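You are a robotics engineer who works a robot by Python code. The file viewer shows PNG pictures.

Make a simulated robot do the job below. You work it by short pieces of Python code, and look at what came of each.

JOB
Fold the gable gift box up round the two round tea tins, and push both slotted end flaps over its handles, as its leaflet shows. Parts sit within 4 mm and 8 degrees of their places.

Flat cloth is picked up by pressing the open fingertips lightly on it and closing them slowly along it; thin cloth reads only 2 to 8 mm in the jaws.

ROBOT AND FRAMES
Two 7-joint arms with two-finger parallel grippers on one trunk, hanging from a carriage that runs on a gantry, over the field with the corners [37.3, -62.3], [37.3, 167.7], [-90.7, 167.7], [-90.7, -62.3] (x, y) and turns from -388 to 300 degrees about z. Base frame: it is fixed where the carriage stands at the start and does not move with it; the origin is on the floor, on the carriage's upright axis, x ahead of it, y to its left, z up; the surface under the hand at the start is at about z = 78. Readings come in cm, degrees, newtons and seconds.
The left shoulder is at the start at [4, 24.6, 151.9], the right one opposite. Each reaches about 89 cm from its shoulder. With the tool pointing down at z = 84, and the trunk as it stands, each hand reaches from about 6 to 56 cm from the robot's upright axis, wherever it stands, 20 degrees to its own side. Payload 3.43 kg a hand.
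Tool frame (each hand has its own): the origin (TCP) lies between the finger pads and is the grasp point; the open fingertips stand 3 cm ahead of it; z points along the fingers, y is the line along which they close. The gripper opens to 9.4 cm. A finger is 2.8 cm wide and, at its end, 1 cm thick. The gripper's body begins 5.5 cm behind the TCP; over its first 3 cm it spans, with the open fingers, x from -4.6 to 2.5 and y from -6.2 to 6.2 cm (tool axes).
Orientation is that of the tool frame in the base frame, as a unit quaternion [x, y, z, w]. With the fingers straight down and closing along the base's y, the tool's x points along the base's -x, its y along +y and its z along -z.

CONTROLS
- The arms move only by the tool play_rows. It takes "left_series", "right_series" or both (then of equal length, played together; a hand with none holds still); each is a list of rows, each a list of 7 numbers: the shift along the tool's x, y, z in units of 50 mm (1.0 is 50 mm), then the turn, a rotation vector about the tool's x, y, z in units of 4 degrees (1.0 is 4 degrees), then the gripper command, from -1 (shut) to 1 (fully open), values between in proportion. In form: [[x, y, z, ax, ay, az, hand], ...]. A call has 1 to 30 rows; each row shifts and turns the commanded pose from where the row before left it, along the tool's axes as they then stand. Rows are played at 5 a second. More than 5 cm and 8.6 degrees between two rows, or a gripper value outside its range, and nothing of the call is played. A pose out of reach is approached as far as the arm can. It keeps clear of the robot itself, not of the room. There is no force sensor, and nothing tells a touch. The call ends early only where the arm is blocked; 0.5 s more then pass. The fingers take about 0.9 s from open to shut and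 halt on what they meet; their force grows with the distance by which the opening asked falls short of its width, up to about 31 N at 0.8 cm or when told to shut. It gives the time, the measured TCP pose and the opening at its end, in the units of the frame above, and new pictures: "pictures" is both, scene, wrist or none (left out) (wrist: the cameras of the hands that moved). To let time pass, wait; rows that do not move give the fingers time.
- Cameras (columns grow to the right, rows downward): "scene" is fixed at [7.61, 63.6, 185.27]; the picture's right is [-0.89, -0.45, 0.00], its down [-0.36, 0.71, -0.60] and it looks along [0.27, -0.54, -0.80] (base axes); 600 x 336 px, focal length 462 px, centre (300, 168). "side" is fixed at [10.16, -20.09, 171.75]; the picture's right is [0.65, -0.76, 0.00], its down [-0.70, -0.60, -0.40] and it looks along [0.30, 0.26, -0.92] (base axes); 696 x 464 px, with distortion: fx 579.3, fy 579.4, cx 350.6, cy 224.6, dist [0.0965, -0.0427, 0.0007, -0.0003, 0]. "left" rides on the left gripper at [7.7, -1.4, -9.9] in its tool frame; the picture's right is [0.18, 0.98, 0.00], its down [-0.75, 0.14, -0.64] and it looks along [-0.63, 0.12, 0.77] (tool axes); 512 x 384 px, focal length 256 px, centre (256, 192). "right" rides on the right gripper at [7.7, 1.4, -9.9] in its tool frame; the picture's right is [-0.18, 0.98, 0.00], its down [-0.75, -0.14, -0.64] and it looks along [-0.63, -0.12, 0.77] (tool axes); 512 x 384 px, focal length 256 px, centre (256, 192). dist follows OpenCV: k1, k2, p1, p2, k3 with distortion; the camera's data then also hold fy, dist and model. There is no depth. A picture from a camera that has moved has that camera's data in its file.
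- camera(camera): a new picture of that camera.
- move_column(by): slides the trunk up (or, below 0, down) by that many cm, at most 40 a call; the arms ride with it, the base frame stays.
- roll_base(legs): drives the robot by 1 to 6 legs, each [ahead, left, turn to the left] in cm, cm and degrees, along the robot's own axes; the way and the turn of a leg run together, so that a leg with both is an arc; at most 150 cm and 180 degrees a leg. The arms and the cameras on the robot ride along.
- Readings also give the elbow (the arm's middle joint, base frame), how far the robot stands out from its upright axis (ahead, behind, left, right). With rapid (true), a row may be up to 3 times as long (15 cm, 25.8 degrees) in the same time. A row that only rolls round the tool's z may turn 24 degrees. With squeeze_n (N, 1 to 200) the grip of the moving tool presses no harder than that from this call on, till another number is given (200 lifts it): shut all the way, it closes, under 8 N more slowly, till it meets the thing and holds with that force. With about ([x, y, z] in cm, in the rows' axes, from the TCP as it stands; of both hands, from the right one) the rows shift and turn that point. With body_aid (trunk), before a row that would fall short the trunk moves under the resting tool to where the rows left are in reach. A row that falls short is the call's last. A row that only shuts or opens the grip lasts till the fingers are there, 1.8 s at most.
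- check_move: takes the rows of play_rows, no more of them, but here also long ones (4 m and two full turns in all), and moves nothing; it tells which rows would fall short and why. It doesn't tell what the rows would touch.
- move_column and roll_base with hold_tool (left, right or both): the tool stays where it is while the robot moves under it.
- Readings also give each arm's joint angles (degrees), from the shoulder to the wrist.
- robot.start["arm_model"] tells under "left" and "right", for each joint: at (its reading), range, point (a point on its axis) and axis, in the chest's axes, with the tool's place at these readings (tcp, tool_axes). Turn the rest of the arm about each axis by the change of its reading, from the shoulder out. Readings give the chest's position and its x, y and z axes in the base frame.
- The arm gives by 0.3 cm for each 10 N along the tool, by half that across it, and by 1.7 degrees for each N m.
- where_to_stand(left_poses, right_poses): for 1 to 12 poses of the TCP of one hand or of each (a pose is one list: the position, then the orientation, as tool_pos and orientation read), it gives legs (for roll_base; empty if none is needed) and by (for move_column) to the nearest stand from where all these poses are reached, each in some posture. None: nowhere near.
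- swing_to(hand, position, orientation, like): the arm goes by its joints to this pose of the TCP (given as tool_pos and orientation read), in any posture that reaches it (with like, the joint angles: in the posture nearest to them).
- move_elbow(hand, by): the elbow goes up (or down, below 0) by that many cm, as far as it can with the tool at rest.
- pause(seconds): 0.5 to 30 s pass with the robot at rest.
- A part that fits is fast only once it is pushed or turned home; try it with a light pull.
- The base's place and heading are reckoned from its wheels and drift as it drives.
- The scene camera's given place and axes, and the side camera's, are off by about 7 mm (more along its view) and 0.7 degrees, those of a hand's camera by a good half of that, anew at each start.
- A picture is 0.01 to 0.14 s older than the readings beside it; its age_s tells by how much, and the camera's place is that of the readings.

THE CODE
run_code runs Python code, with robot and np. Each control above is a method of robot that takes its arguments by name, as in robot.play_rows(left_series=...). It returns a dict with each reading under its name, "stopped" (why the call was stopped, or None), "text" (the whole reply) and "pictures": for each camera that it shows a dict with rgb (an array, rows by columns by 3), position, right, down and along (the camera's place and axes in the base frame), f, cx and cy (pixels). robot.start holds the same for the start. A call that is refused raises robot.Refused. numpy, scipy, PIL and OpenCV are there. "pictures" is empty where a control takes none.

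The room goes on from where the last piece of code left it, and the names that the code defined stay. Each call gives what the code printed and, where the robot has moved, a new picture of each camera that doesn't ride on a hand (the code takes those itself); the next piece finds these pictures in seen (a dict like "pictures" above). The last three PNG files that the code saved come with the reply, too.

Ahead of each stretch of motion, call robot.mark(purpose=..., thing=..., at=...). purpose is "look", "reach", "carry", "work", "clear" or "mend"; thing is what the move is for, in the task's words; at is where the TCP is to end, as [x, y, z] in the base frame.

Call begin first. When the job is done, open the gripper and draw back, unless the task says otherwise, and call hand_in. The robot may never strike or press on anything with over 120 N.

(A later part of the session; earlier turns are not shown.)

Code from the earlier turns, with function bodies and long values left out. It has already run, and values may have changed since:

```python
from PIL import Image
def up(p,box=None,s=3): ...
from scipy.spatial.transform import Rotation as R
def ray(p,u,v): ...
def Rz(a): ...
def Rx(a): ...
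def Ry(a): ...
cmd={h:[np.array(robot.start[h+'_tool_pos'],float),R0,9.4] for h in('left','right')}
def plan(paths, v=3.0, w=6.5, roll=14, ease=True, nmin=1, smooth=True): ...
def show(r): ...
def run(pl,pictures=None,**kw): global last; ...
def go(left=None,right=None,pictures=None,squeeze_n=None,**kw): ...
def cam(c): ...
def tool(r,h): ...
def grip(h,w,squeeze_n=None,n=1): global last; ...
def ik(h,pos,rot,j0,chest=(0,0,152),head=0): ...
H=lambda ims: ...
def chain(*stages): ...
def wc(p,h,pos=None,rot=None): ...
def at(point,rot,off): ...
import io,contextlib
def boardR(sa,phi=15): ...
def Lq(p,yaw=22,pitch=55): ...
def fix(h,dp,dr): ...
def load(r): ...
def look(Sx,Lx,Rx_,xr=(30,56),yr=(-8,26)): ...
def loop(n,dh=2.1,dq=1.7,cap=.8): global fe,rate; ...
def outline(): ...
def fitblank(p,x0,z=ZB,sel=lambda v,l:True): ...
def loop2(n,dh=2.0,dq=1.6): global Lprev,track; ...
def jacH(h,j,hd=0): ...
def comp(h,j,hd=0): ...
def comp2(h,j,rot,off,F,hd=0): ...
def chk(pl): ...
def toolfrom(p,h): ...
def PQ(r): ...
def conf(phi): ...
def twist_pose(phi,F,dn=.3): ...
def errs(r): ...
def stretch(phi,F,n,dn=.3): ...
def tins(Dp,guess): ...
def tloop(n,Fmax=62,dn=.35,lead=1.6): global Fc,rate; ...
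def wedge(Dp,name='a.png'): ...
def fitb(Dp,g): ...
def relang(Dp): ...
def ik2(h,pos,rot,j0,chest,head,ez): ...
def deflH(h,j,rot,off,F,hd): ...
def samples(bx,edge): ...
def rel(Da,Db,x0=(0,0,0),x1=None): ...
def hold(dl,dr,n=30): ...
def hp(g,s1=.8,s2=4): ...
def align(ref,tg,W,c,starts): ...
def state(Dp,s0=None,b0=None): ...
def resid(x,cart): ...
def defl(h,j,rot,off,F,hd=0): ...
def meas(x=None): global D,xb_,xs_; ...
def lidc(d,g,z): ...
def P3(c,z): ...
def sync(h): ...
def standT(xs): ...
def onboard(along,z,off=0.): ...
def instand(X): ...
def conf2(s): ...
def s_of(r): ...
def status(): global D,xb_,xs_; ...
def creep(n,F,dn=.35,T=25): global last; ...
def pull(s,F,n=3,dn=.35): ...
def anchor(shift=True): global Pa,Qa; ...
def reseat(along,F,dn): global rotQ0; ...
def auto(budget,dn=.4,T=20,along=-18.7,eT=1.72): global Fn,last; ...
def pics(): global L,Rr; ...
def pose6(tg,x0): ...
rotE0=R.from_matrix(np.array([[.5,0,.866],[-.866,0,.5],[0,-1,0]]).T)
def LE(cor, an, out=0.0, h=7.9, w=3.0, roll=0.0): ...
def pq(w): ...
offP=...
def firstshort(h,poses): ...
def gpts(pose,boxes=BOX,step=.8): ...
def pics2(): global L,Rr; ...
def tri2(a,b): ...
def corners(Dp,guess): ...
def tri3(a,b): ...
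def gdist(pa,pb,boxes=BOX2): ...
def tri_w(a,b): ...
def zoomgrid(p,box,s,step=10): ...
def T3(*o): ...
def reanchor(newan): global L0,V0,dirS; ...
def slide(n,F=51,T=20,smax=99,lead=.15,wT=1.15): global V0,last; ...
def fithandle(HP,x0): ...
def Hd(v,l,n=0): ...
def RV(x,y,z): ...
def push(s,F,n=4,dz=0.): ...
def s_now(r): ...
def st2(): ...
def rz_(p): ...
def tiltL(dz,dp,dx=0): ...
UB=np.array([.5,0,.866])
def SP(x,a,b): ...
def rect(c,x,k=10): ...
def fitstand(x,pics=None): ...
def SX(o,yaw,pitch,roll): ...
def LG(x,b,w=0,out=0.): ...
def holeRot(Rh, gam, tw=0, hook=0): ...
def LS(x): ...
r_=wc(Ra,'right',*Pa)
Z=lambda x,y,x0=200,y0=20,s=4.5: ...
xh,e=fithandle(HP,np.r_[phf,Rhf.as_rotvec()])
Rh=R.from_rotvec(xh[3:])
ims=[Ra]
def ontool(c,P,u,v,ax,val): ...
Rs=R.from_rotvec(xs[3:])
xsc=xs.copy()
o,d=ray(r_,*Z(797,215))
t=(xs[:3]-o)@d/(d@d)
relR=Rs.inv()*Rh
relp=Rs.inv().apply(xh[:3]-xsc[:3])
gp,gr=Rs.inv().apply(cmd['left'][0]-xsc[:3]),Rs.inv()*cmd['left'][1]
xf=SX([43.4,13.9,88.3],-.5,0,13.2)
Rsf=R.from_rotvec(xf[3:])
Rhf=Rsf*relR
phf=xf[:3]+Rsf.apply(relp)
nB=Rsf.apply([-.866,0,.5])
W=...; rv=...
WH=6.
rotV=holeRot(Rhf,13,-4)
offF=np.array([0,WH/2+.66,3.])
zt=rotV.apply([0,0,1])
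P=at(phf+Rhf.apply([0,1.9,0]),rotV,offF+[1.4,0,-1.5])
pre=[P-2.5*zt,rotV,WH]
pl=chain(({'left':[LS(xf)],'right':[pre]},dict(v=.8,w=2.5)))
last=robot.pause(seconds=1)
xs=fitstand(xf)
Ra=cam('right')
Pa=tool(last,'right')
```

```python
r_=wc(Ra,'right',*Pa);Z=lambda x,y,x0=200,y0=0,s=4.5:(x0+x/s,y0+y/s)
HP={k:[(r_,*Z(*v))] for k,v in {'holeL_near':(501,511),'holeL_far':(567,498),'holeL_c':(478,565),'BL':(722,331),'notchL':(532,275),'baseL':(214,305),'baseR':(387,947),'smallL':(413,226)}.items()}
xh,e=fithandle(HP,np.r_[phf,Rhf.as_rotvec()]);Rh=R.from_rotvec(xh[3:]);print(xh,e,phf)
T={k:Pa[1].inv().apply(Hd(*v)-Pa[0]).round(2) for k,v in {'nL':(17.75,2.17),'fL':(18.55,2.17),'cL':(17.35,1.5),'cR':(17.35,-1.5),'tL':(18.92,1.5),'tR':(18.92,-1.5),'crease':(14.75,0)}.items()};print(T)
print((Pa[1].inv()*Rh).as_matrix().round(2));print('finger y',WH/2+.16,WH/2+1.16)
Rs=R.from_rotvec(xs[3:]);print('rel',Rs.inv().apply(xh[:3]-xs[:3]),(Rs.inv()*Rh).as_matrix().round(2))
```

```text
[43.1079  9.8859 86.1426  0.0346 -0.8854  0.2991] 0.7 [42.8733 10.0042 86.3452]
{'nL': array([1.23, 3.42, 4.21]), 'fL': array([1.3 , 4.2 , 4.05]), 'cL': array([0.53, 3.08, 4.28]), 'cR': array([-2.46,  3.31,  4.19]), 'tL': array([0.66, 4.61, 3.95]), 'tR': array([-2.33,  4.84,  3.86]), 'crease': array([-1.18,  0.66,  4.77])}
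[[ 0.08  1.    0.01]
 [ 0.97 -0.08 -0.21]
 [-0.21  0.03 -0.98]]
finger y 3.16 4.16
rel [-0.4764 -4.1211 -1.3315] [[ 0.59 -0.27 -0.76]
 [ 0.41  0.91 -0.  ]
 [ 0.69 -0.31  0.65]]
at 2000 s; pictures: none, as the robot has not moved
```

```python
c0=cmd['right'][0]+rotV.apply([-.45,.22,0])
fix('right',np.zeros(3),[0,0,0])
go(right=[[c0+.4*zt,rotV,WH],[c0+2.6*zt,rotV,WH]],v=.35);last=robot.pause(seconds=1);show(last)
Rb=cam('right');Pb=tool(last,'right');print(Pa[1].inv().apply(Pb[0]-Pa[0]))
Image.fromarray(zoomgrid(Rb,(200,20,512,260),4.5)).save('b.png')
```

```text
left [47.93  7.16 93.63] err [-0.0651  0.1067 -0.1556] rot err [-0.5 -0.  -0.3] w 0.72 j [59.4, 38.4, -100.9, 84.5, -3.5, 35.8, -99.8]
right [39.24  9.37 85.08] err [-0.0852  0.1378 -0.0679] rot err [0.2 0.5 0.8] w 5.97 j [18.1, 15.2, -80.4, 100.8, 48.3, -68.3, 110.5]
t 2005.2 stopped None chest [0.32, 5.81, 133.14]
left [47.96  7.17 93.7 ] err [-0.0351  0.1167 -0.0856] rot err [-0.5 -0.2 -0.4] w 0.72 j [59.7, 38.4, -101.0, 84.5, -3.7, 35.9, -99.7]
right [39.36  9.33 85.11] err [ 0.0348  0.0978 -0.0379] rot err [-0.2  0.5  0.9] w 6.02 j [18.2, 15.1, -80.6, 100.6, 48.5, -68.4, 110.4]
t 2006.2 stopped None chest [0.32, 5.8, 133.14]
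[-0.5486  0.3626  2.5256]
at 2006 s; pictures: scene, side, b.png
```

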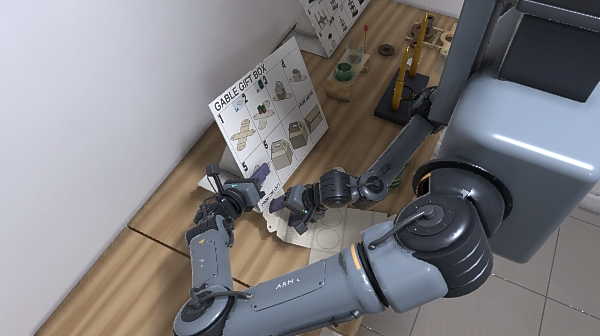

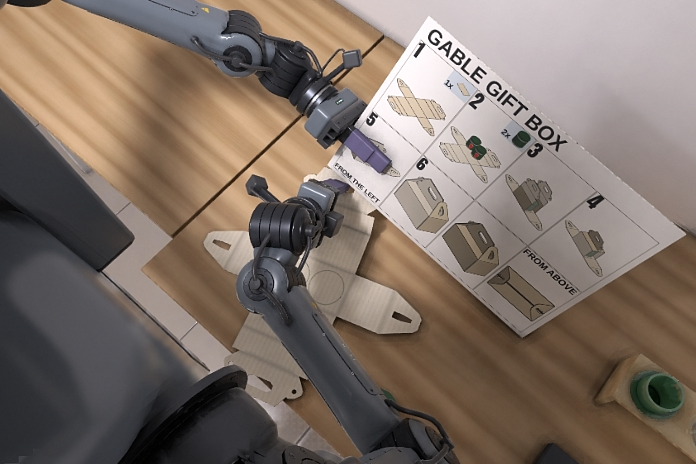

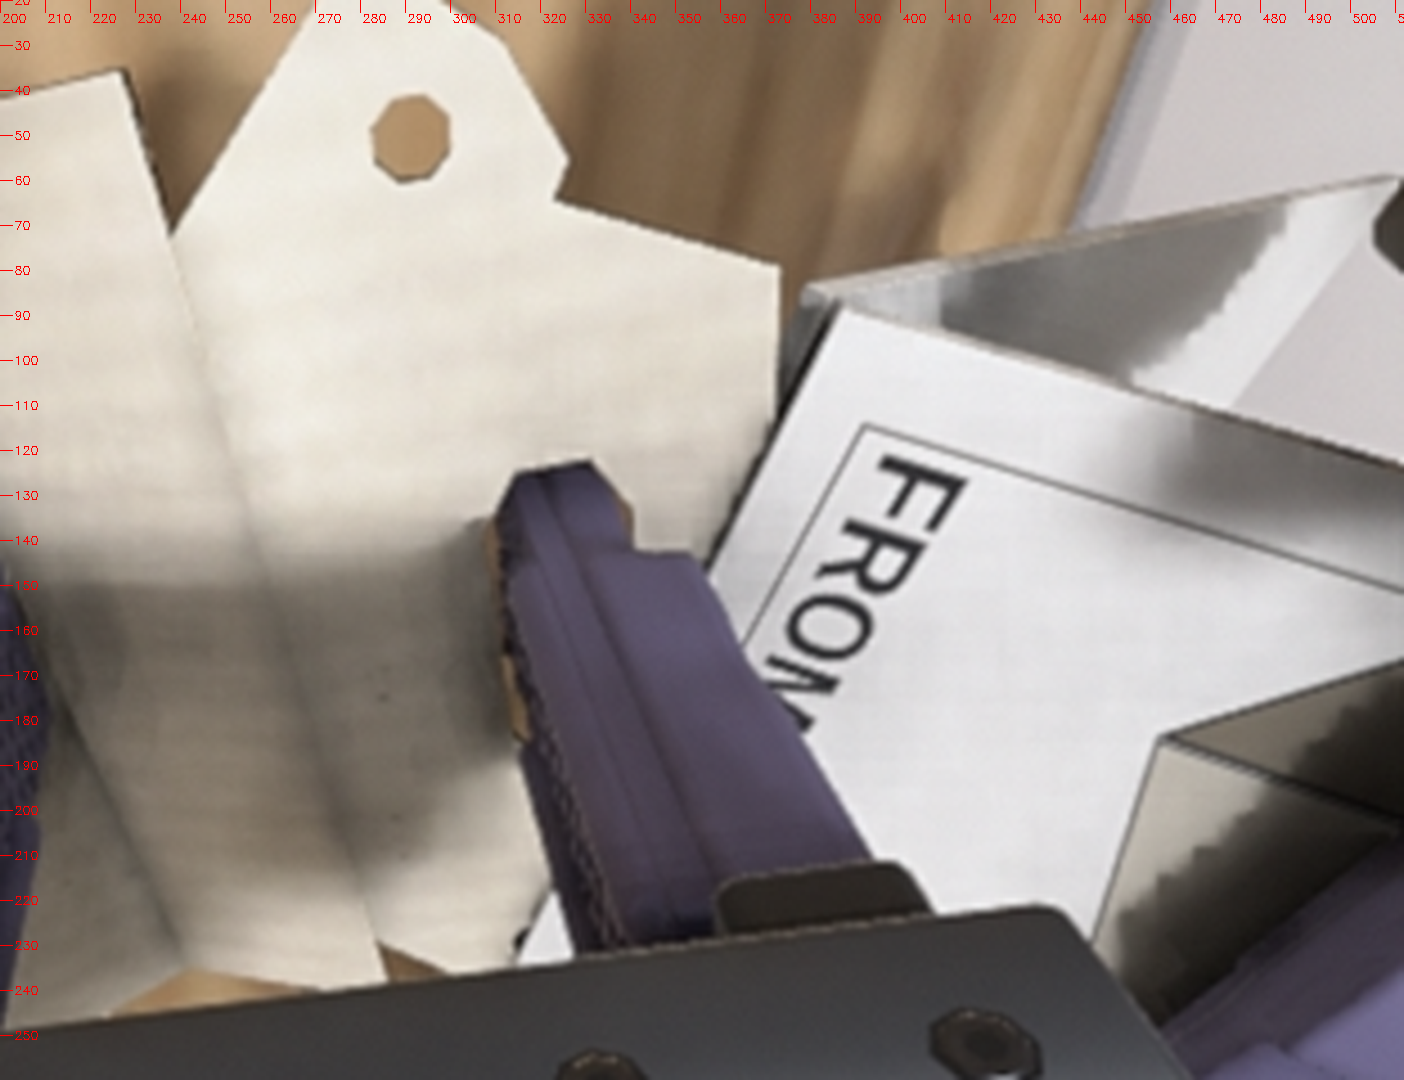

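```python
r_=wc(Rb,'right',*Pb);Z=lambda x,y,x0=200,y0=20,s=4.5:(x0+x/s,y0+y/s)
HP={k:[(r_,*Z(*v))] for k,v in {'holeL_near':(517,471),'holeL_far':(591,459),'BL':(781,267),'notchL':(554,201),'baseL':(171,238),'baseR':(378,940),'smallL':(412,138)}.items()}
xh,e=fithandle(HP,xh);Rh=R.from_rotvec(xh[3:]);print(xh,e)
print({k:Pb[1].inv().apply(Hd(*v)-Pb[0]).round(2) for k,v in {'nL':(17.75,2.17),'fL':(18.55,2.17),'cL':(17.35,1.5),'cR':(17.35,-1.5),'tL':(18.92,1.5),'tR':(18.92,-1.5)}.items()})
xs=fitstand(xs);Rs=R.from_rotvec(xs[3:]);eS=Rs.apply([0,1,0]);uS=Rh.apply(Rz(-6).apply([0,1,0]));print('e',eS,'u',uS,np.degrees(np.arccos(eS@uS)))
offV=np.array([1.4,WH/2+.66,1.7]);YH=np.array([0,1.,0]);AL=.5
L0=[cmd['left'][0].copy(),cmd['left'][1]];P0=cmd['right'][0].copy()
pL,qL=tool(last,'left');M0=(Pb[0]+Pb[1].apply(offV))-(pL+qL.apply(offP))
def s_now(r):
    p,q=tool(r,'right');pl_,ql=tool(r,'left');return float(((p+q.apply(offV))-(pl_+ql.apply(offP))-M0)@uS/(eS@uS))
DP=np.zeros(3)
def push(s,F,n=3,v=.25):
    dl=defl('left',last['left_joint angles'],L0[1],offP,F*uS);dr=defl('right',last['right_joint angles'],rotV,offV,-F*uS)
    a=[L0[0]-AL*s*YH-dl[0],R.from_rotvec(-np.radians(dl[2]))*L0[1],0]
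    b=[P0+DP+s*eS-AL*s*YH-dr[0],R.from_rotvec(-np.radians(dr[2]))*rotV,WH]
    pl=plan({'left':[a],'right':[b]},v=v,w=1.,nmin=n,ease=False)
    with contextlib.redirect_stdout(io.StringIO()) as o: r=run(pl)
    if r['stopped']: print(r['stopped']);sync('left');sync('right')
    return r
def Fest(r):
    p,q=tool(r,'right');d=(cmd['right'][0]+cmd['right'][1].apply(offV))-(p+q.apply(offV));return -10*(d@uS)/(defl('right',r['right_joint angles'],rotV,offV,-10*uS)[1]@uS)
def st2():
    e=errs(last);p,q=tool(last,'right');pl_,ql=tool(last,'left')
    print('t %.0f s %.2f F %.0f eL %s eR %s rotR %s rotL %s w %.2f %.2f'%(last['time'],s_now(last),Fest(last),e[0].round(2),e[1].round(2),np.degrees((q*rotV.inv()).as_rotvec()).round(1),np.degrees((ql*L0[1].inv()).as_rotvec()).round(1),last['left_gripper_width'],last['right_gripper_width']))
print(defl('right',last['right_joint angles'],rotV,offV,-35*uS)[:3],defl('left',last['left_joint angles'],L0[1],offP,35*uS)[:3]);st2()
robot.mark(purpose='mend',thing='far handle of the box, wedged in the leaflet stand',at=(P0+7*eS-3.5*YH).round(1).tolist())
push(.4,20,n=6);last=robot.pause(seconds=3);st2();R5=cam('right')
push(s_now(last)+.05,35,n=5);last=robot.pause(seconds=2);st2();last=robot.pause(seconds=12);st2();R6=cam('right');xs=fitstand(xs)
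Image.fromarray(H([np.array(up(i,(270,20,440,240),3.1)) for i in(Rb,R5,R6)])).save('a.png')
```

```text
[43.3259  9.8691 86.0914  0.0456 -0.8445  0.3075] 1.3
{'nL': array([1.71, 3.18, 1.8 ]), 'fL': array([1.77, 3.96, 1.67]), 'cL': array([1.01, 2.84, 1.87]), 'cR': array([-1.98,  3.06,  1.86]), 'tL': array([1.13, 4.38, 1.6 ]), 'tR': array([-1.86,  4.6 ,  1.6 ])}
stand [43.66 13.67 88.36] yaw/pitch/roll [ 0.2 -0.5 13.1] med 0.07
e [-0.0049  0.9741  0.2261] u [-0.219   0.9757 -0.0037] 18.064535665819538
(array([ 0.5951, -1.1929, -0.0149]), array([ 0.7664, -1.4829,  0.0345]), array([ 1.6441,  0.2416, -4.2859])) (array([-0.321 ,  0.9623, -0.5611]), array([-0.3317,  0.9965, -0.4153]), array([ 1.0674,  1.0765, -0.174 ]))
t 2006 s 0.00 F -3 eL [-0.04  0.12 -0.09] eR [ 0.03  0.1  -0.04] rotR [-0.2  0.5  0.9] rotL [-0.5 -0.2 -0.4] w 0.72 6.02
t 2014 s 0.57 F 13 eL [-0.23  0.66 -0.22] eR [ 0.34 -0.45 -0.16] rotR [-1.1  1.   1.6] rotL [ 0.7  0.6 -0.9] w 0.72 6.07
t 2018 s 0.72 F 26 eL [-0.35  1.26 -0.29] eR [ 0.74 -0.94 -0.17] rotR [-1.7  0.9  2.9] rotL [-0.1  0.4 -0.6] w 0.73 6.08
t 2030 s 1.15 F 20 eL [-0.29  1.14 -0.32] eR [ 0.72 -0.69 -0.21] rotR [-2.   1.   3.1] rotL [-0.4  0.4 -0.5] w 0.82 6.07
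stand [43.64 13.92 88.68] yaw/pitch/roll [-2.   0.5 13.5] med 0.06
at 2030 s; pictures: scene, side, a.png
```

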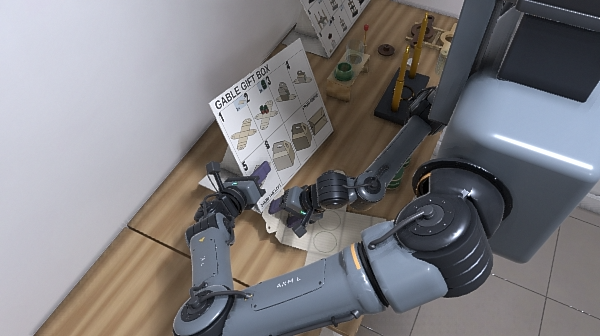

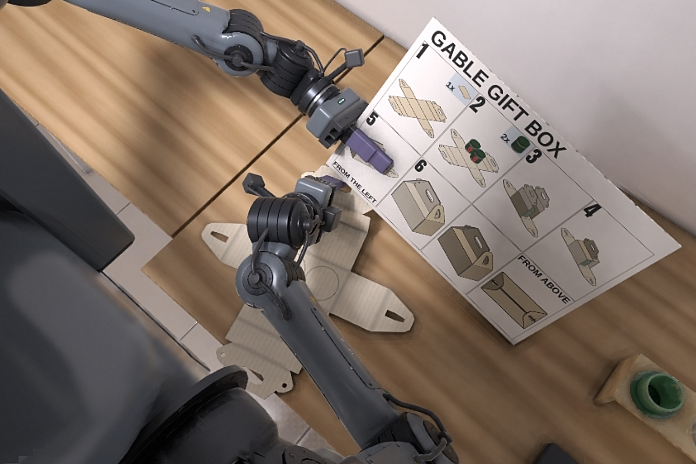

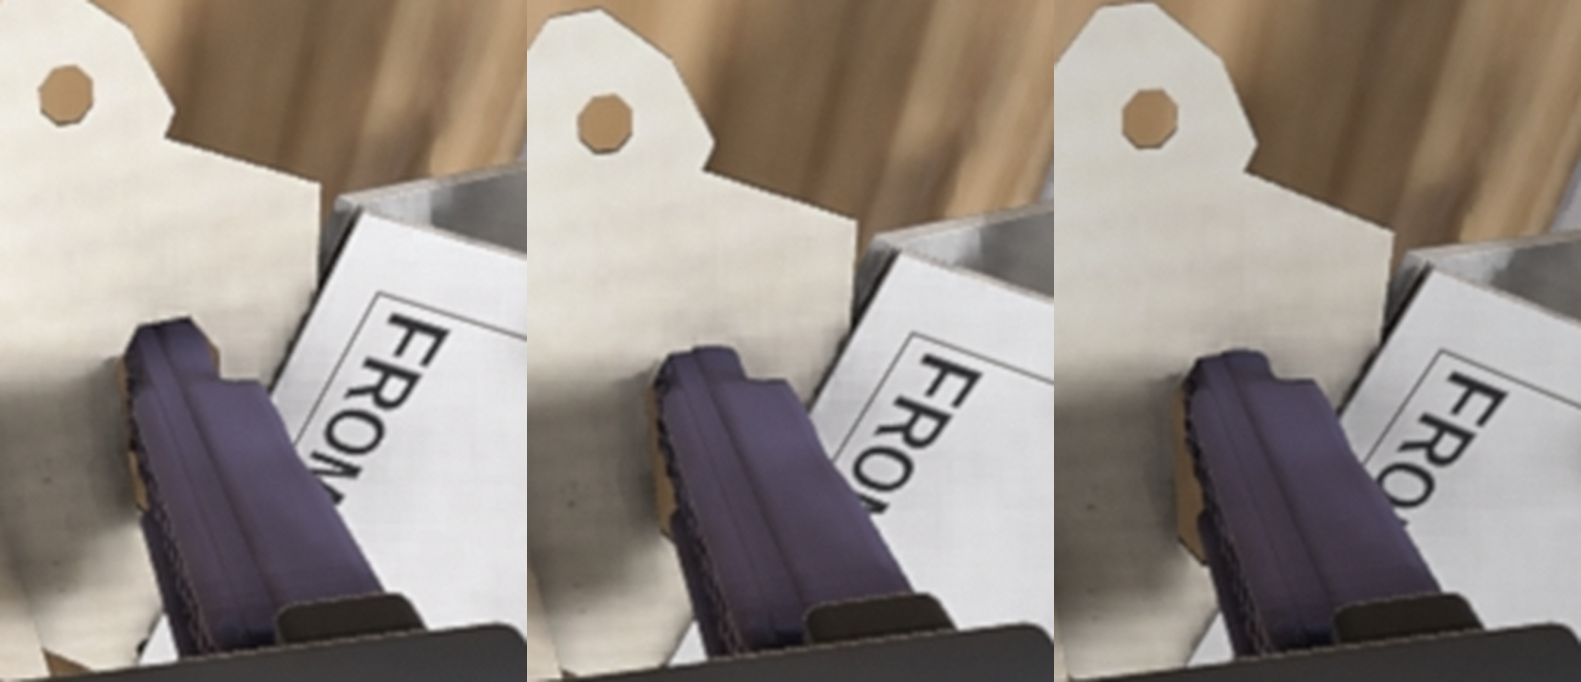

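```python
def slide(n,F=38,T=10,lead=.15,smax=99):
    global last
    for i in range(n):
        r=push(s_now(last)+lead,F,n=2)
        if r['stopped']: return
        last=robot.pause(seconds=T);st2()
        if last['stopped'] or Fest(last)<8 or s_now(last)>smax or last['left_gripper_width']>1.6: print('end');return
slide(4);R7=cam('right');xs=fitstand(xs)
Image.fromarray(H([np.array(up(i,(250,20,512,240),3.1)) for i in(R6,R7)])).save('a.png')
```

```text
t 2044 s 1.44 F 29 eL [-0.33  1.31 -0.31] eR [ 0.88 -0.96 -0.37] rotR [-2.2  1.3  2.4] rotL [ 0.1  0.1 -0.3] w 1.00 6.01
t 2054 s 1.54 F 31 eL [-0.34  1.35 -0.2 ] eR [ 0.84 -1.09 -0.4 ] rotR [-2.3  1.3  2.2] rotL [ 0.3 -0.1 -0.2] w 1.05 6.00
t 2065 s 1.69 F 33 eL [-0.29  1.28 -0.17] eR [ 0.82 -1.13 -0.39] rotR [-2.3  1.2  2.3] rotL [ 0.1 -0.2 -0.4] w 1.05 6.00
t 2076 s 1.76 F 31 eL [-0.4   1.36 -0.26] eR [ 0.79 -1.09 -0.51] rotR [-2.3  1.2  2.3] rotL [ 0.   0.  -0.4] w 1.06 5.99
stand [43.75 13.79 88.34] yaw/pitch/roll [-4.8  0.5 13. ] med 0.05
at 2076 s; pictures: scene, side, a.png
```

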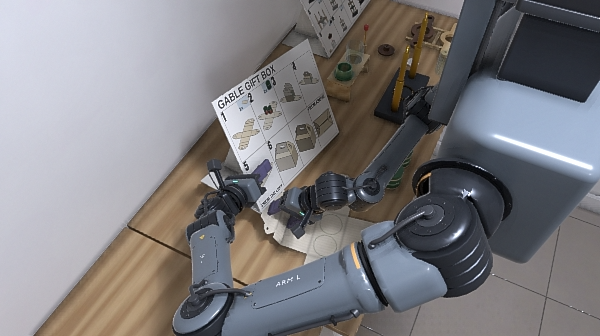

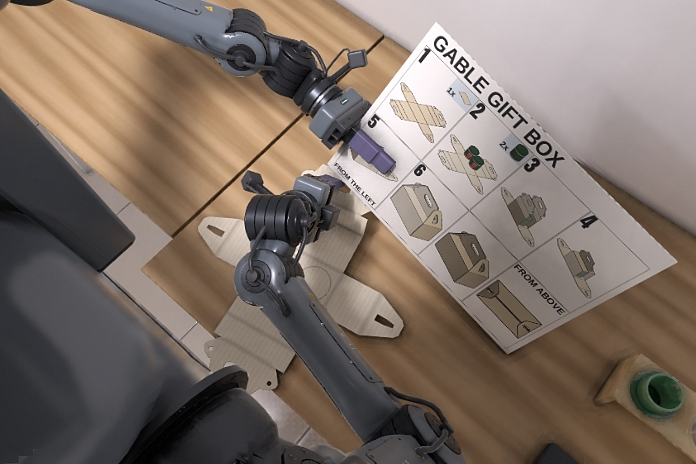

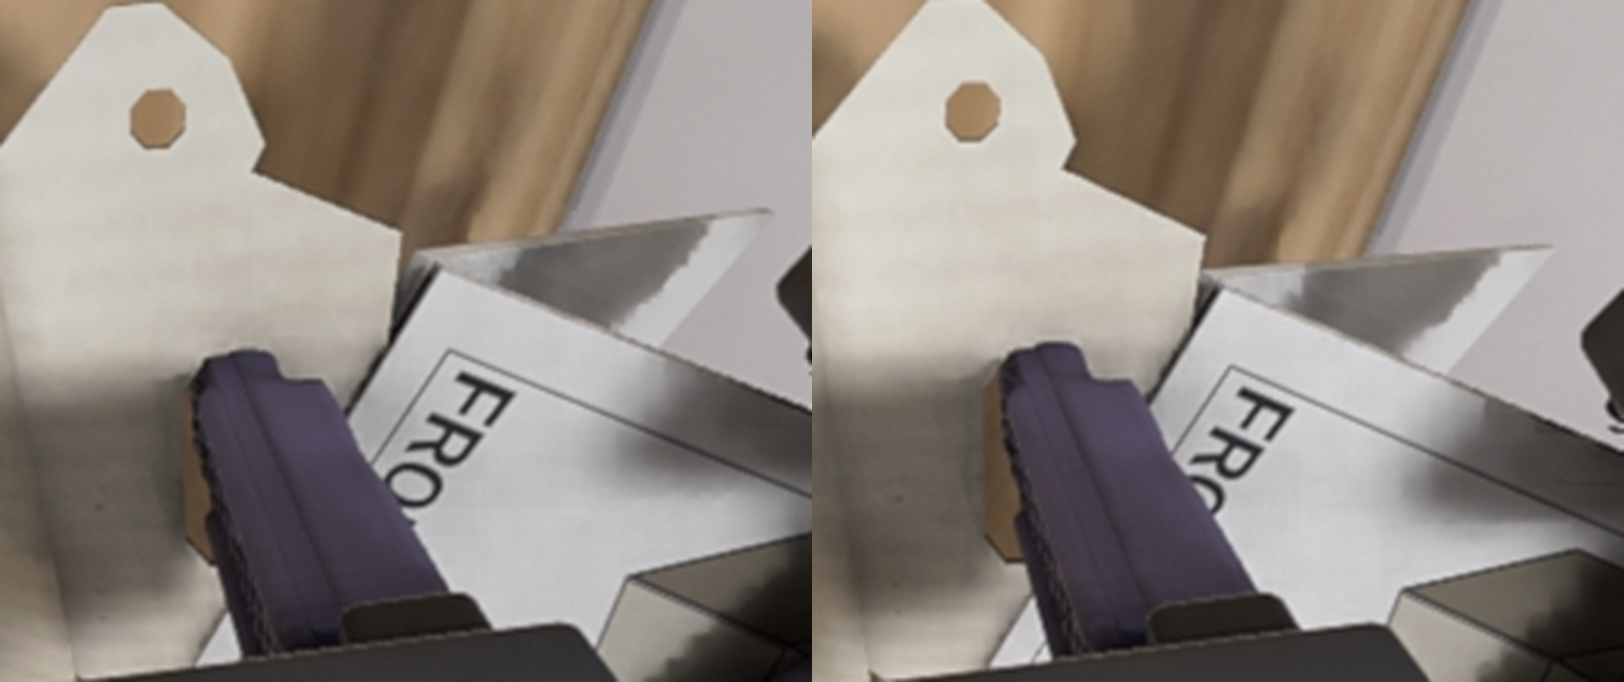

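```python
Pb=tool(last,'right');r_=wc(R7,'right',*Pb);Z=lambda x,y:(250+(x-812)/3.1,20+y/3.1)
HP={k:[(r_,*Z(*v))] for k,v in {'holeR_near':(985,535),'BL':(1205,236),'notchL':(1063,168),'smallL':(973,112),'baseR':(872,676)}.items()}
xh,e=fithandle(HP,xh);Rh=R.from_rotvec(xh[3:]);print(xh,e)
print({k:Pb[1].inv().apply(Hd(*v)-Pb[0]).round(2) for k,v in {'nL':(17.75,2.17),'fL':(18.55,2.17),'cL':(17.35,1.5),'cR':(17.35,-1.5),'tL':(18.92,1.5),'tR':(18.92,-1.5)}.items()})
Rs=R.from_rotvec(xs[3:]);xsc=xs.copy();o,d=ray(r_,*Z(1226,290));t=(xs[:3]-o)@d/(d@d);xsc[:3]=o+t*d;print('corner',xsc[:3])
print('rel',Rs.inv().apply(xh[:3]-xsc[:3]),(Rs.inv()*Rh).as_matrix().round(2))
print('edge in tool',[Pb[1].inv().apply(SP(xsc,a,0)-Pb[0]).round(2) for a in(0,2,4,6)])
pL,qL=tool(last,'left');print('left in stand',Rs.inv().apply(pL-xs[:3]),(Rs.inv()*qL*rotE0.inv()).as_rotvec(degrees=True),gp)
```

```text
[43.0215 10.3898 86.0998 -0.037  -0.9431  0.1725] 1.3
{'nL': array([1.35, 3.12, 1.68]), 'fL': array([1.31, 3.89, 1.46]), 'cL': array([0.7 , 2.69, 1.71]), 'cR': array([-2.28,  2.47,  1.39]), 'tL': array([0.63, 4.2 , 1.29]), 'tR': array([-2.34,  3.98,  0.96])}
corner [43.6685 13.9509 88.0618]
rel [-0.3276 -3.9525 -1.1044] [[ 0.55 -0.21 -0.81]
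 [ 0.39  0.92  0.02]
 [ 0.74 -0.32  0.59]]
edge in tool [array([2.32, 5.87, 0.55]), array([0.52, 5.  , 0.6 ]), array([-1.28,  4.13,  0.65]), array([-3.08,  3.26,  0.7 ])]
left in stand [ 4.7418 -5.4684  7.2762] [ 1.7479 -0.0799  4.3799] [ 4.6547 -5.3739  6.8949]
at 2076 s; pictures: none, as the robot has not moved
```

```python
def retune(rz=0,ry=0,rx=0,dp=(0,0,0),e=None,u=None):
    global rotV,P0,eS,uS,M0
    s=s_now(last);c=P0+s*eS+rotV.apply(offV)+rotV.apply(dp);rotV=rotV*Rz(rz)*Ry(ry)*Rx(rx)
    if e is not None: eS=e
    if u is not None: uS=u
    P0=c-s*eS-rotV.apply(offV)
    p,q=tool(last,'right');pl_,ql=tool(last,'left');M0=(p+q.apply(offV))-(pl_+ql.apply(offP))-s*eS
e1=Rs.apply([0,1,0]);u1=Rh.apply(Rz(-10).apply([0,1,0]));print(e1,u1)
retune(8,-3,0,e=e1,u=u1)
push(s_now(last)+.1,38,n=8);last=robot.pause(seconds=5);st2()
slide(4,F=42);R8=cam('right');xs=fitstand(xs)
Image.fromarray(H([np.array(up(i,(250,20,512,240),3.1)) for i in(R7,R8)])).save('a.png')
```

```text
[0.0838 0.9708 0.2249] [-0.0293  0.999   0.034 ]
t 2086 s 1.76 F 31 eL [-0.08  1.37  0.15] eR [ 0.52 -1.09 -0.57] rotR [-2.1  1.3  2.5] rotL [ 0.2  0.  -0.7] w 1.09 6.00
t 2097 s 1.99 F 34 eL [-0.06  1.35  0.08] eR [ 0.4  -1.15 -0.69] rotR [-2.1  1.3  2.4] rotL [ 0.2  0.1 -1.1] w 1.09 5.97
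t 2108 s 2.02 F 36 eL [-0.06  1.45  0.01] eR [ 0.38 -1.24 -0.72] rotR [-2.1  1.3  2.3] rotL [ 0.4  0.1 -1. ] w 1.13 5.99
t 2118 s 2.18 F 33 eL [-0.1   1.44  0.  ] eR [ 0.52 -1.14 -0.6 ] rotR [-2.2  1.2  2.5] rotL [ 0.1  0.  -1.5] w 1.12 5.99
t 2129 s 2.38 F 36 eL [-0.05  1.29 -0.01] eR [ 0.59 -1.24 -0.68] rotR [-2.1  1.3  2.5] rotL [ 0.1 -0.1 -1.3] w 1.13 6.00
stand [43.77 13.55 88.28] yaw/pitch/roll [-6.3  0.5 12.9] med 0.06
at 2129 s; pictures: scene, side, a.png
```

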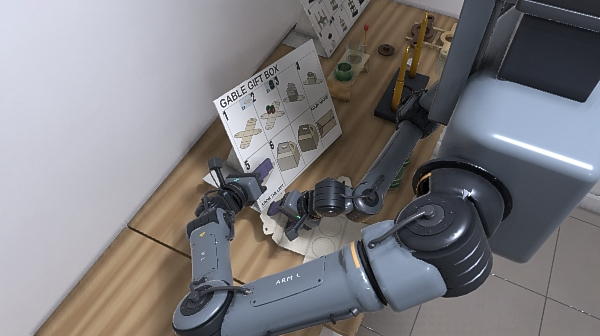

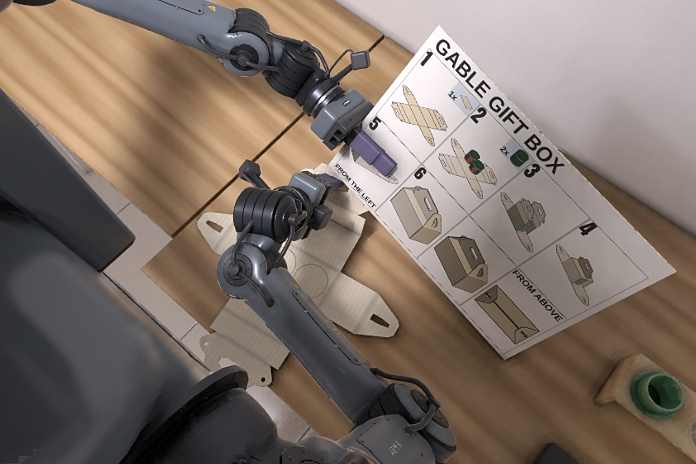

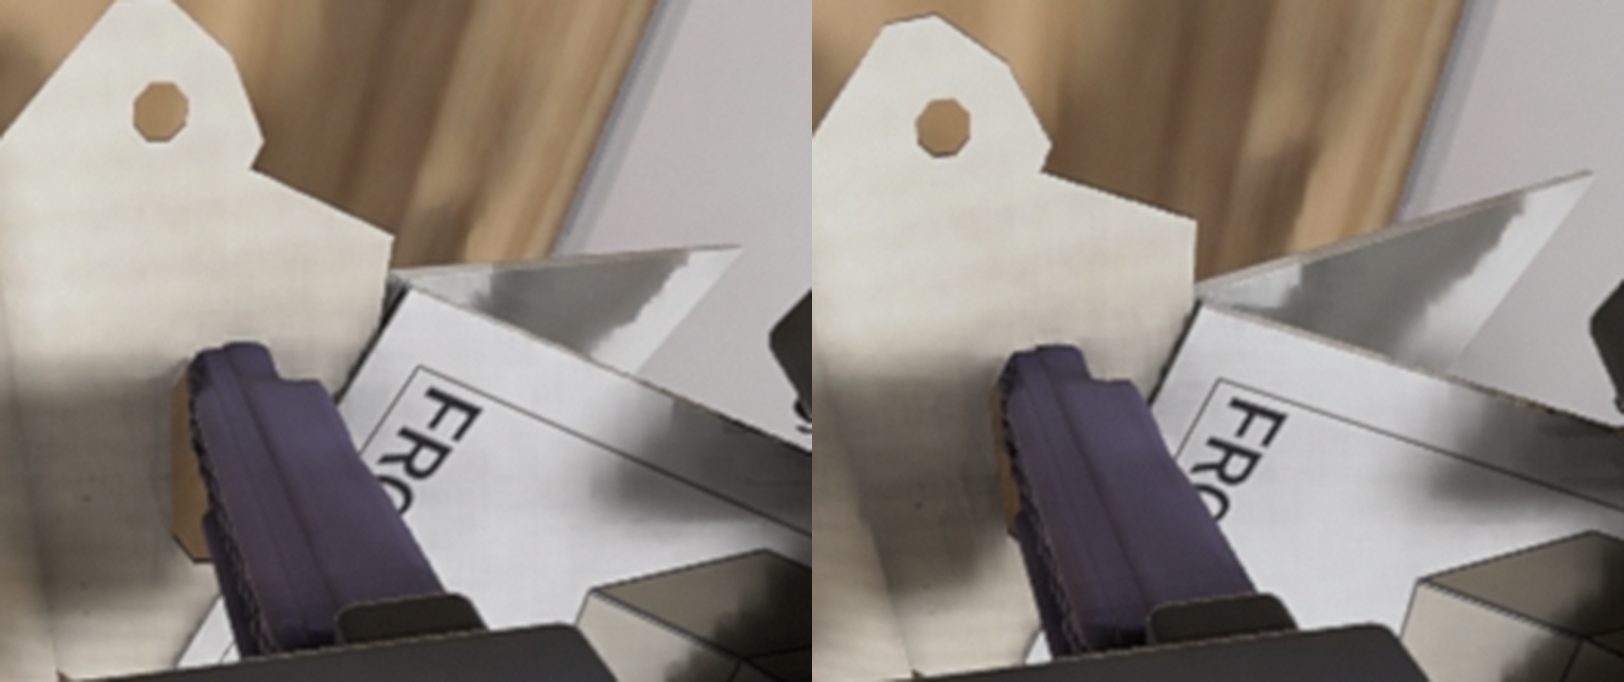

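```python
retune(e=R.from_rotvec(xs[3:]).apply([0,1,0]))
slide(5,F=46,T=15,lead=.2);xs=fitstand(xs);R9=cam('right')
retune(e=R.from_rotvec(xs[3:]).apply([0,1,0]))
Image.fromarray(H([np.array(up(i,(250,20,512,240),3.1)) for i in(R8,R9)])).save('a.png');print(gdist(tool(last,'right'),tool(last,'left')))
```

```text
t 2148 s 2.51 F 38 eL [-0.1   1.54 -0.  ] eR [ 0.45 -1.36 -0.44] rotR [-1.8 -0.   3. ] rotL [-0.2 -0.2 -2.2] w 1.09 6.00
t 2164 s 2.65 F 40 eL [-0.09  1.51  0.  ] eR [ 0.4  -1.4  -0.48] rotR [-2.   0.5  3. ] rotL [-0.6  0.1 -2.9] w 1.13 5.99
t 2180 s 3.13 F 33 eL [-0.17  1.41  0.12] eR [ 0.38 -1.16 -0.56] rotR [-2.2  0.5  3.2] rotL [-0.6  0.1 -2.9] w 1.17 5.98
t 2195 s 3.33 F 38 eL [-0.    1.52  0.07] eR [ 0.54 -1.33 -0.59] rotR [-2.2  0.4  2.8] rotL [-1.5 -0.2 -2.8] w 1.32 5.98
t 2211 s 3.61 F 37 eL [0.03 1.47 0.22] eR [ 0.46 -1.31 -0.58] rotR [-2.1  0.6  2.9] rotL [-1.6 -0.3 -2.9] w 1.42 5.93
stand [44.05 13.39 87.72] yaw/pitch/roll [-10.8   0.5  12.1] med 0.06
3.611477618799019
at 2212 s; pictures: scene, side, a.png
```

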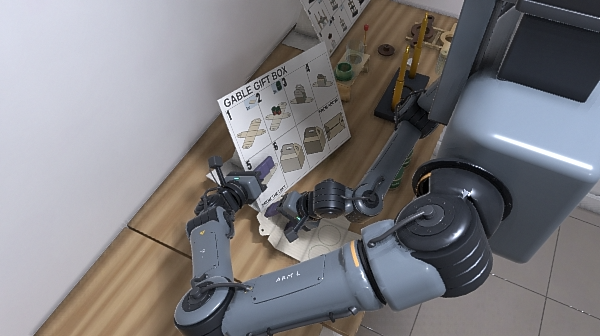

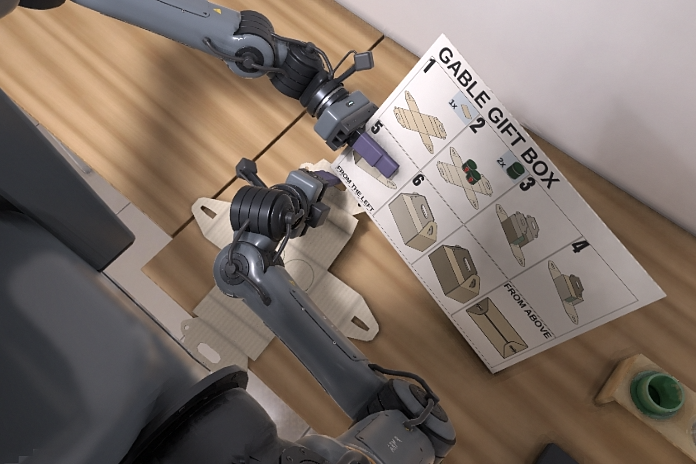

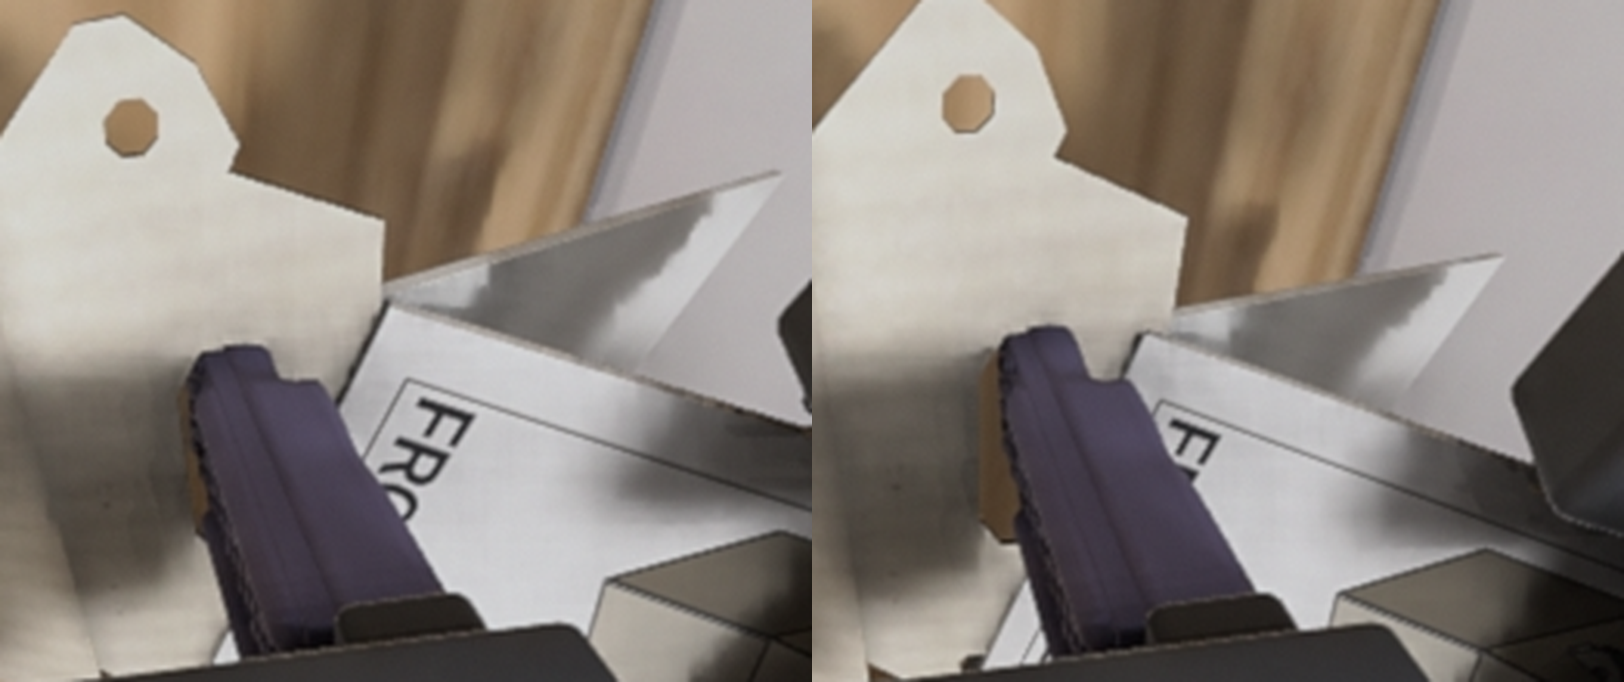

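```python
def meas(Rp,pts,cor,Zf):
    global xh,Rh,Rs,xsc,Pb
    Pb=tool(last,'right');r_=wc(Rp,'right',*Pb)
    xh,e=fithandle({k:[(r_,*Zf(*v))] for k,v in pts.items()},xh);Rh=R.from_rotvec(xh[3:]);print(xh[:3].round(2),e)
    print({k:Pb[1].inv().apply(Hd(*v)-Pb[0]).round(2).tolist() for k,v in {'nL':(17.75,2.17),'fL':(18.55,2.17),'cL':(17.35,1.5),'cR':(17.35,-1.5),'tL':(18.92,1.5),'tR':(18.92,-1.5)}.items()})
    Rs=R.from_rotvec(xs[3:]);xsc=xs.copy()
    if cor: o,d=ray(r_,*Zf(*cor));t=(xs[:3]-o)@d/(d@d);xsc[:3]=o+t*d
    print('corner',xsc[:3],'rel',Rs.inv().apply(xh[:3]-xsc[:3]).round(2),(Rs.inv()*Rh).as_matrix().round(2).tolist())
    print('edge in tool',[Pb[1].inv().apply(SP(xsc,a,0)-Pb[0]).round(2).tolist() for a in(0,2,4)])
    pL,qL=tool(last,'left');print('left in stand',Rs.inv().apply(pL-xs[:3]).round(2),(Rs.inv()*qL*rotE0.inv()).as_rotvec(degrees=True).round(1),'board edge in left tool',[qL.inv().apply(SP(xs,0,b)-pL).round(2).tolist() for b in(0,4,8,12)])
meas(R9,{'holeR_near':(981,522),'BL':(1188,217),'notchL':(1054,156),'smallL':(968,103),'baseR':(868,668),'smallR':(972,664)},(1142,337),Z)
Lc=cam('left');Image.fromarray(H([np.array(up(Lc,None,1.5)),np.array(up(seen['side'],(290,90,410,230),5))])).save('a.png')
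```

```text
[43.06 11.34 86.07] 1.7
{'nL': [1.47, 3.05, 1.89], 'fL': [1.41, 3.85, 1.87], 'cL': [0.82, 2.61, 1.88], 'cR': [-2.17, 2.41, 1.81], 'tL': [0.72, 4.18, 1.85], 'tR': [-2.27, 3.98, 1.79]}
corner [43.9563 13.545  87.4376] rel [-0.46 -2.57 -0.85] [[0.75, -0.25, -0.62], [0.32, 0.95, 0.01], [0.59, -0.2, 0.79]]
edge in tool [[1.32, 5.08, 1.46], [-0.53, 4.32, 1.44], [-2.38, 3.55, 1.42]]
left in stand [ 5.37 -5.42  8.15] [1.  0.3 7.9] board edge in left tool [[-9.44, -0.2, -5.96], [-5.45, -0.17, -5.75], [-1.45, -0.14, -5.54], [2.54, -0.1, -5.32]]
at 2215 s; pictures: a.png
```

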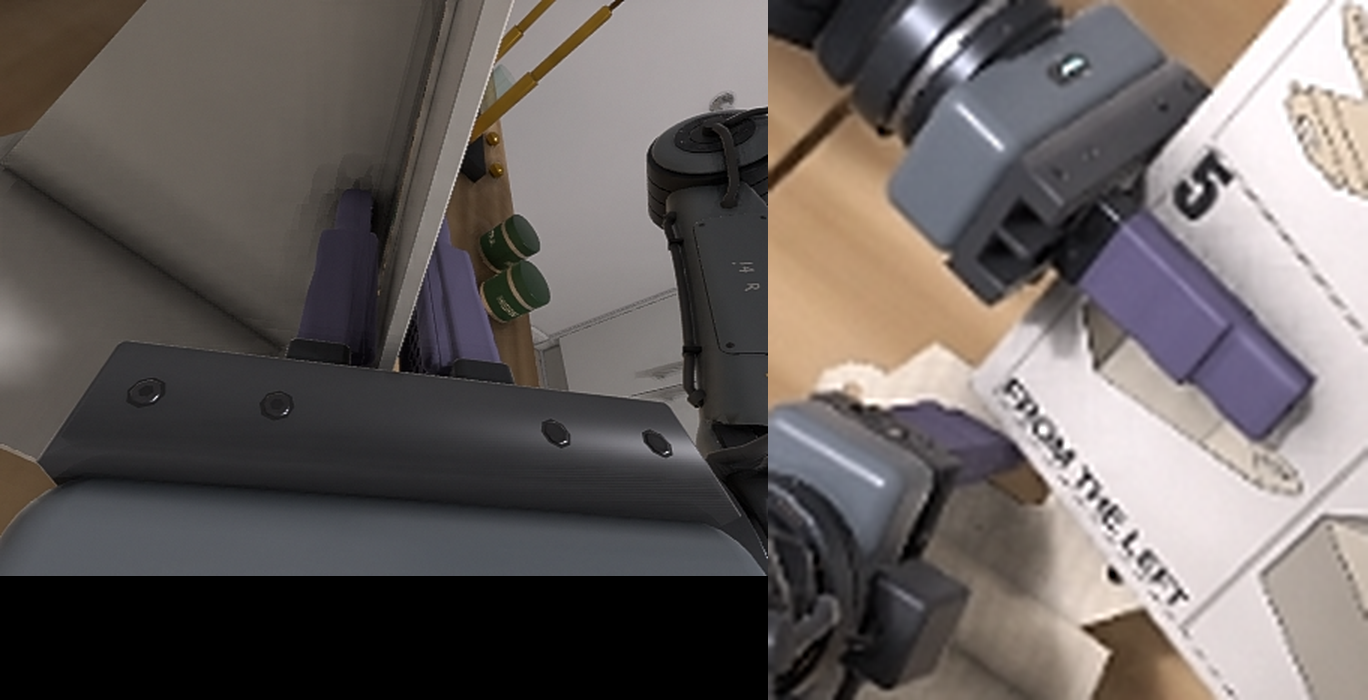

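```python
push(s_now(last)-.1,0,n=8,v=.3);last=robot.pause(seconds=1);st2();xs=fitstand(xs)
robot.mark(purpose='mend',thing='leaflet stand that holds the far handle fast',at=LG(xs,7.6)[0].round(1).tolist())
grip('left',1.7);xs=fitstand(xs)
g=LG(xs,7.6,1.7,.15);print(g[0],cmd['left'][0],gdist(tool(last,'right'),g))
Ra=cam('right');Image.fromarray(H([np.array(up(i,(250,20,512,240),3.1)) for i in(R9,Ra)])).save('a.png')
```

```text
t 2221 s 2.55 F 9 eL [-0.2   0.49  0.51] eR [-0.17 -0.38 -0.49] rotR [-0.3  1.1  0.4] rotL [-1.9  0.2 -3.3] w 1.09 5.87
stand [43.6  13.33 87.59] yaw/pitch/roll [-8.5  0.5 11.9] med 0.06
left [47.81  5.69 93.87] err [-0.1851  0.3896  0.0844] rot err [ 0.4  0.4 -0.9] w 1.79 j [60.1, 36.6, -100.7, 84.5, -5.1, 34.4, -99.2]
right [39.19 11.2  85.41] err [-0.0074 -0.2502 -0.4707] rot err [0.  0.6 0.5] w 5.97 j [22.0, 9.3, -86.0, 95.6, 60.8, -72.4, 112.0]
t 2221.7 stopped None chest [0.26, 5.81, 133.11]
stand [44.22 13.32 87.51] yaw/pitch/roll [-9.7 -1.5 11.9] med 0.06
[46.8969  6.198  92.8505] [47.9951  5.3004 93.7856] 2.3722439307725374
at 2222 s; pictures: scene, side, a.png
```

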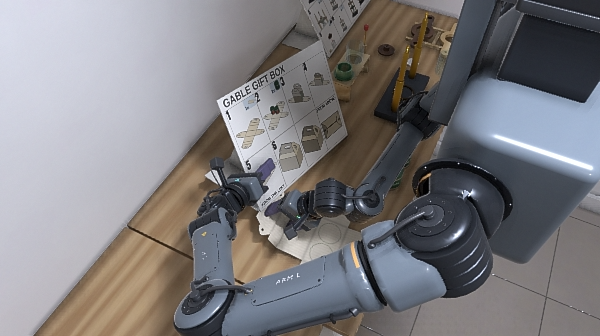

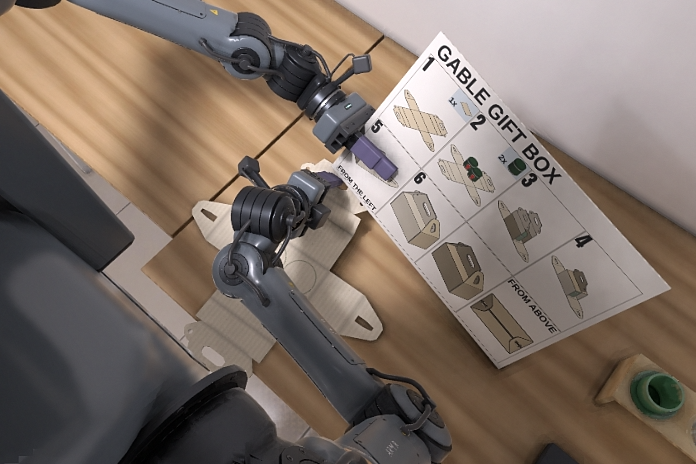

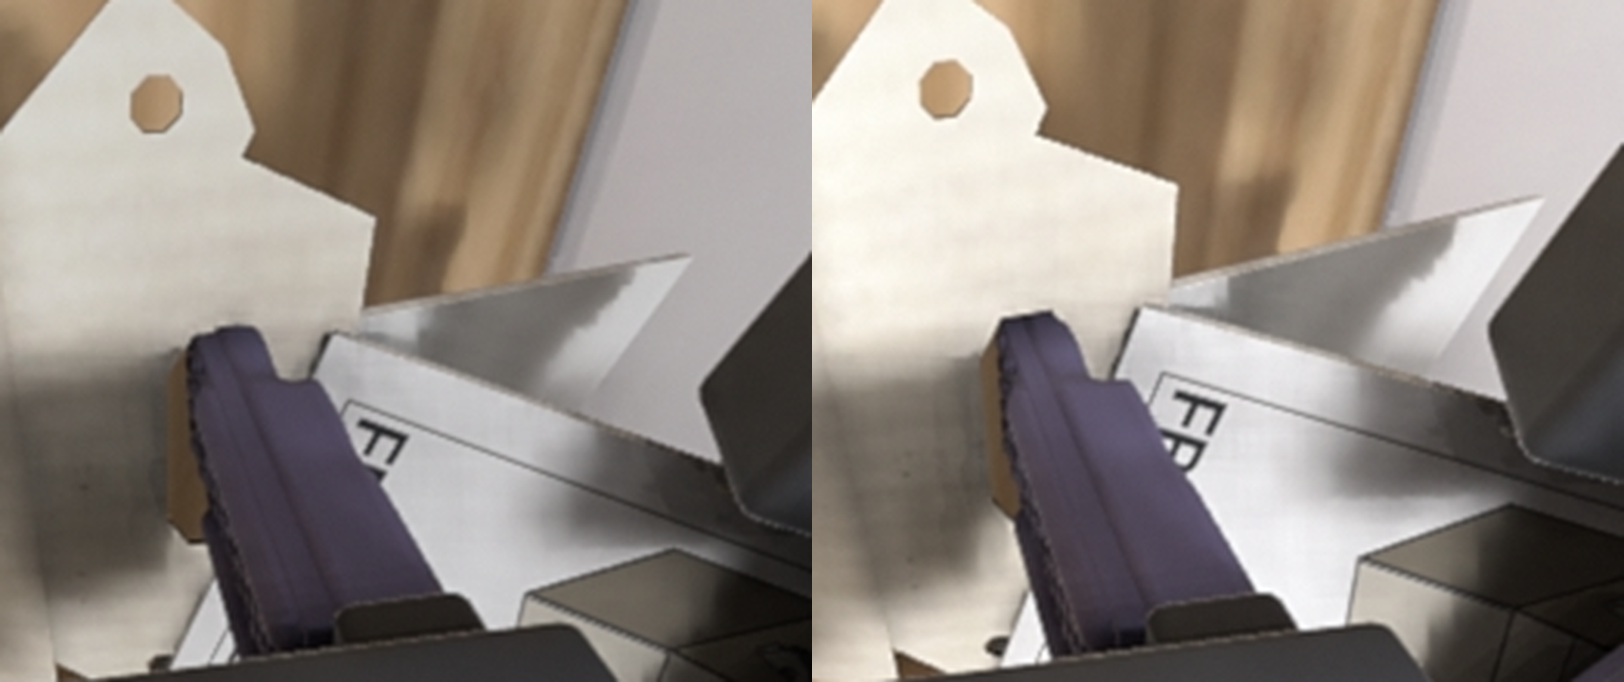

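```python
x1=SX([43.75,13.35,87.5],-8.5,0.5,11.9)
with contextlib.redirect_stdout(io.StringIO()):
    go(left=[LG(x1,7.5,1.7,.1)],v=.4,w=1.5);grip('left',0)
    pr,qr=tool(last,'right');cp=pr+qr.apply(offV)
    cl=cmd['left'];go(left=[[cp+Rz(6).apply(cl[0]-cp),Rz(6)*cl[1],0]],right=[[cmd['right'][0]+rotV.apply([-.1,0,.45]),rotV,WH]],v=.3,w=1.2)
last=robot.pause(seconds=1);show(last);xs=fitstand(xs)
Ra=cam('right');Image.fromarray(zoomgrid(Ra,(230,10,460,250),4.5)).save('a.png')
```

```text
left [47.27  6.9  92.71] err [-0.1361  0.2263  0.1004] rot err [ 0.1 -0.3 -1.3] w 0.71 j [58.1, 36.2, -100.8, 80.3, -4.1, 41.6, -100.8]
right [39.45 11.34 85.35] err [-0.0375 -0.0371 -0.18  ] rot err [0.2 0.7 0.9] w 5.95 j [21.0, 9.4, -84.6, 95.4, 58.8, -71.3, 112.3]
t 2230.9 stopped None chest [0.25, 5.8, 133.11]
stand [43.73 13.78 87.83] yaw/pitch/roll [-4.   0.5 12.3] med 0.06
at 2231 s; pictures: scene, side, a.png
```

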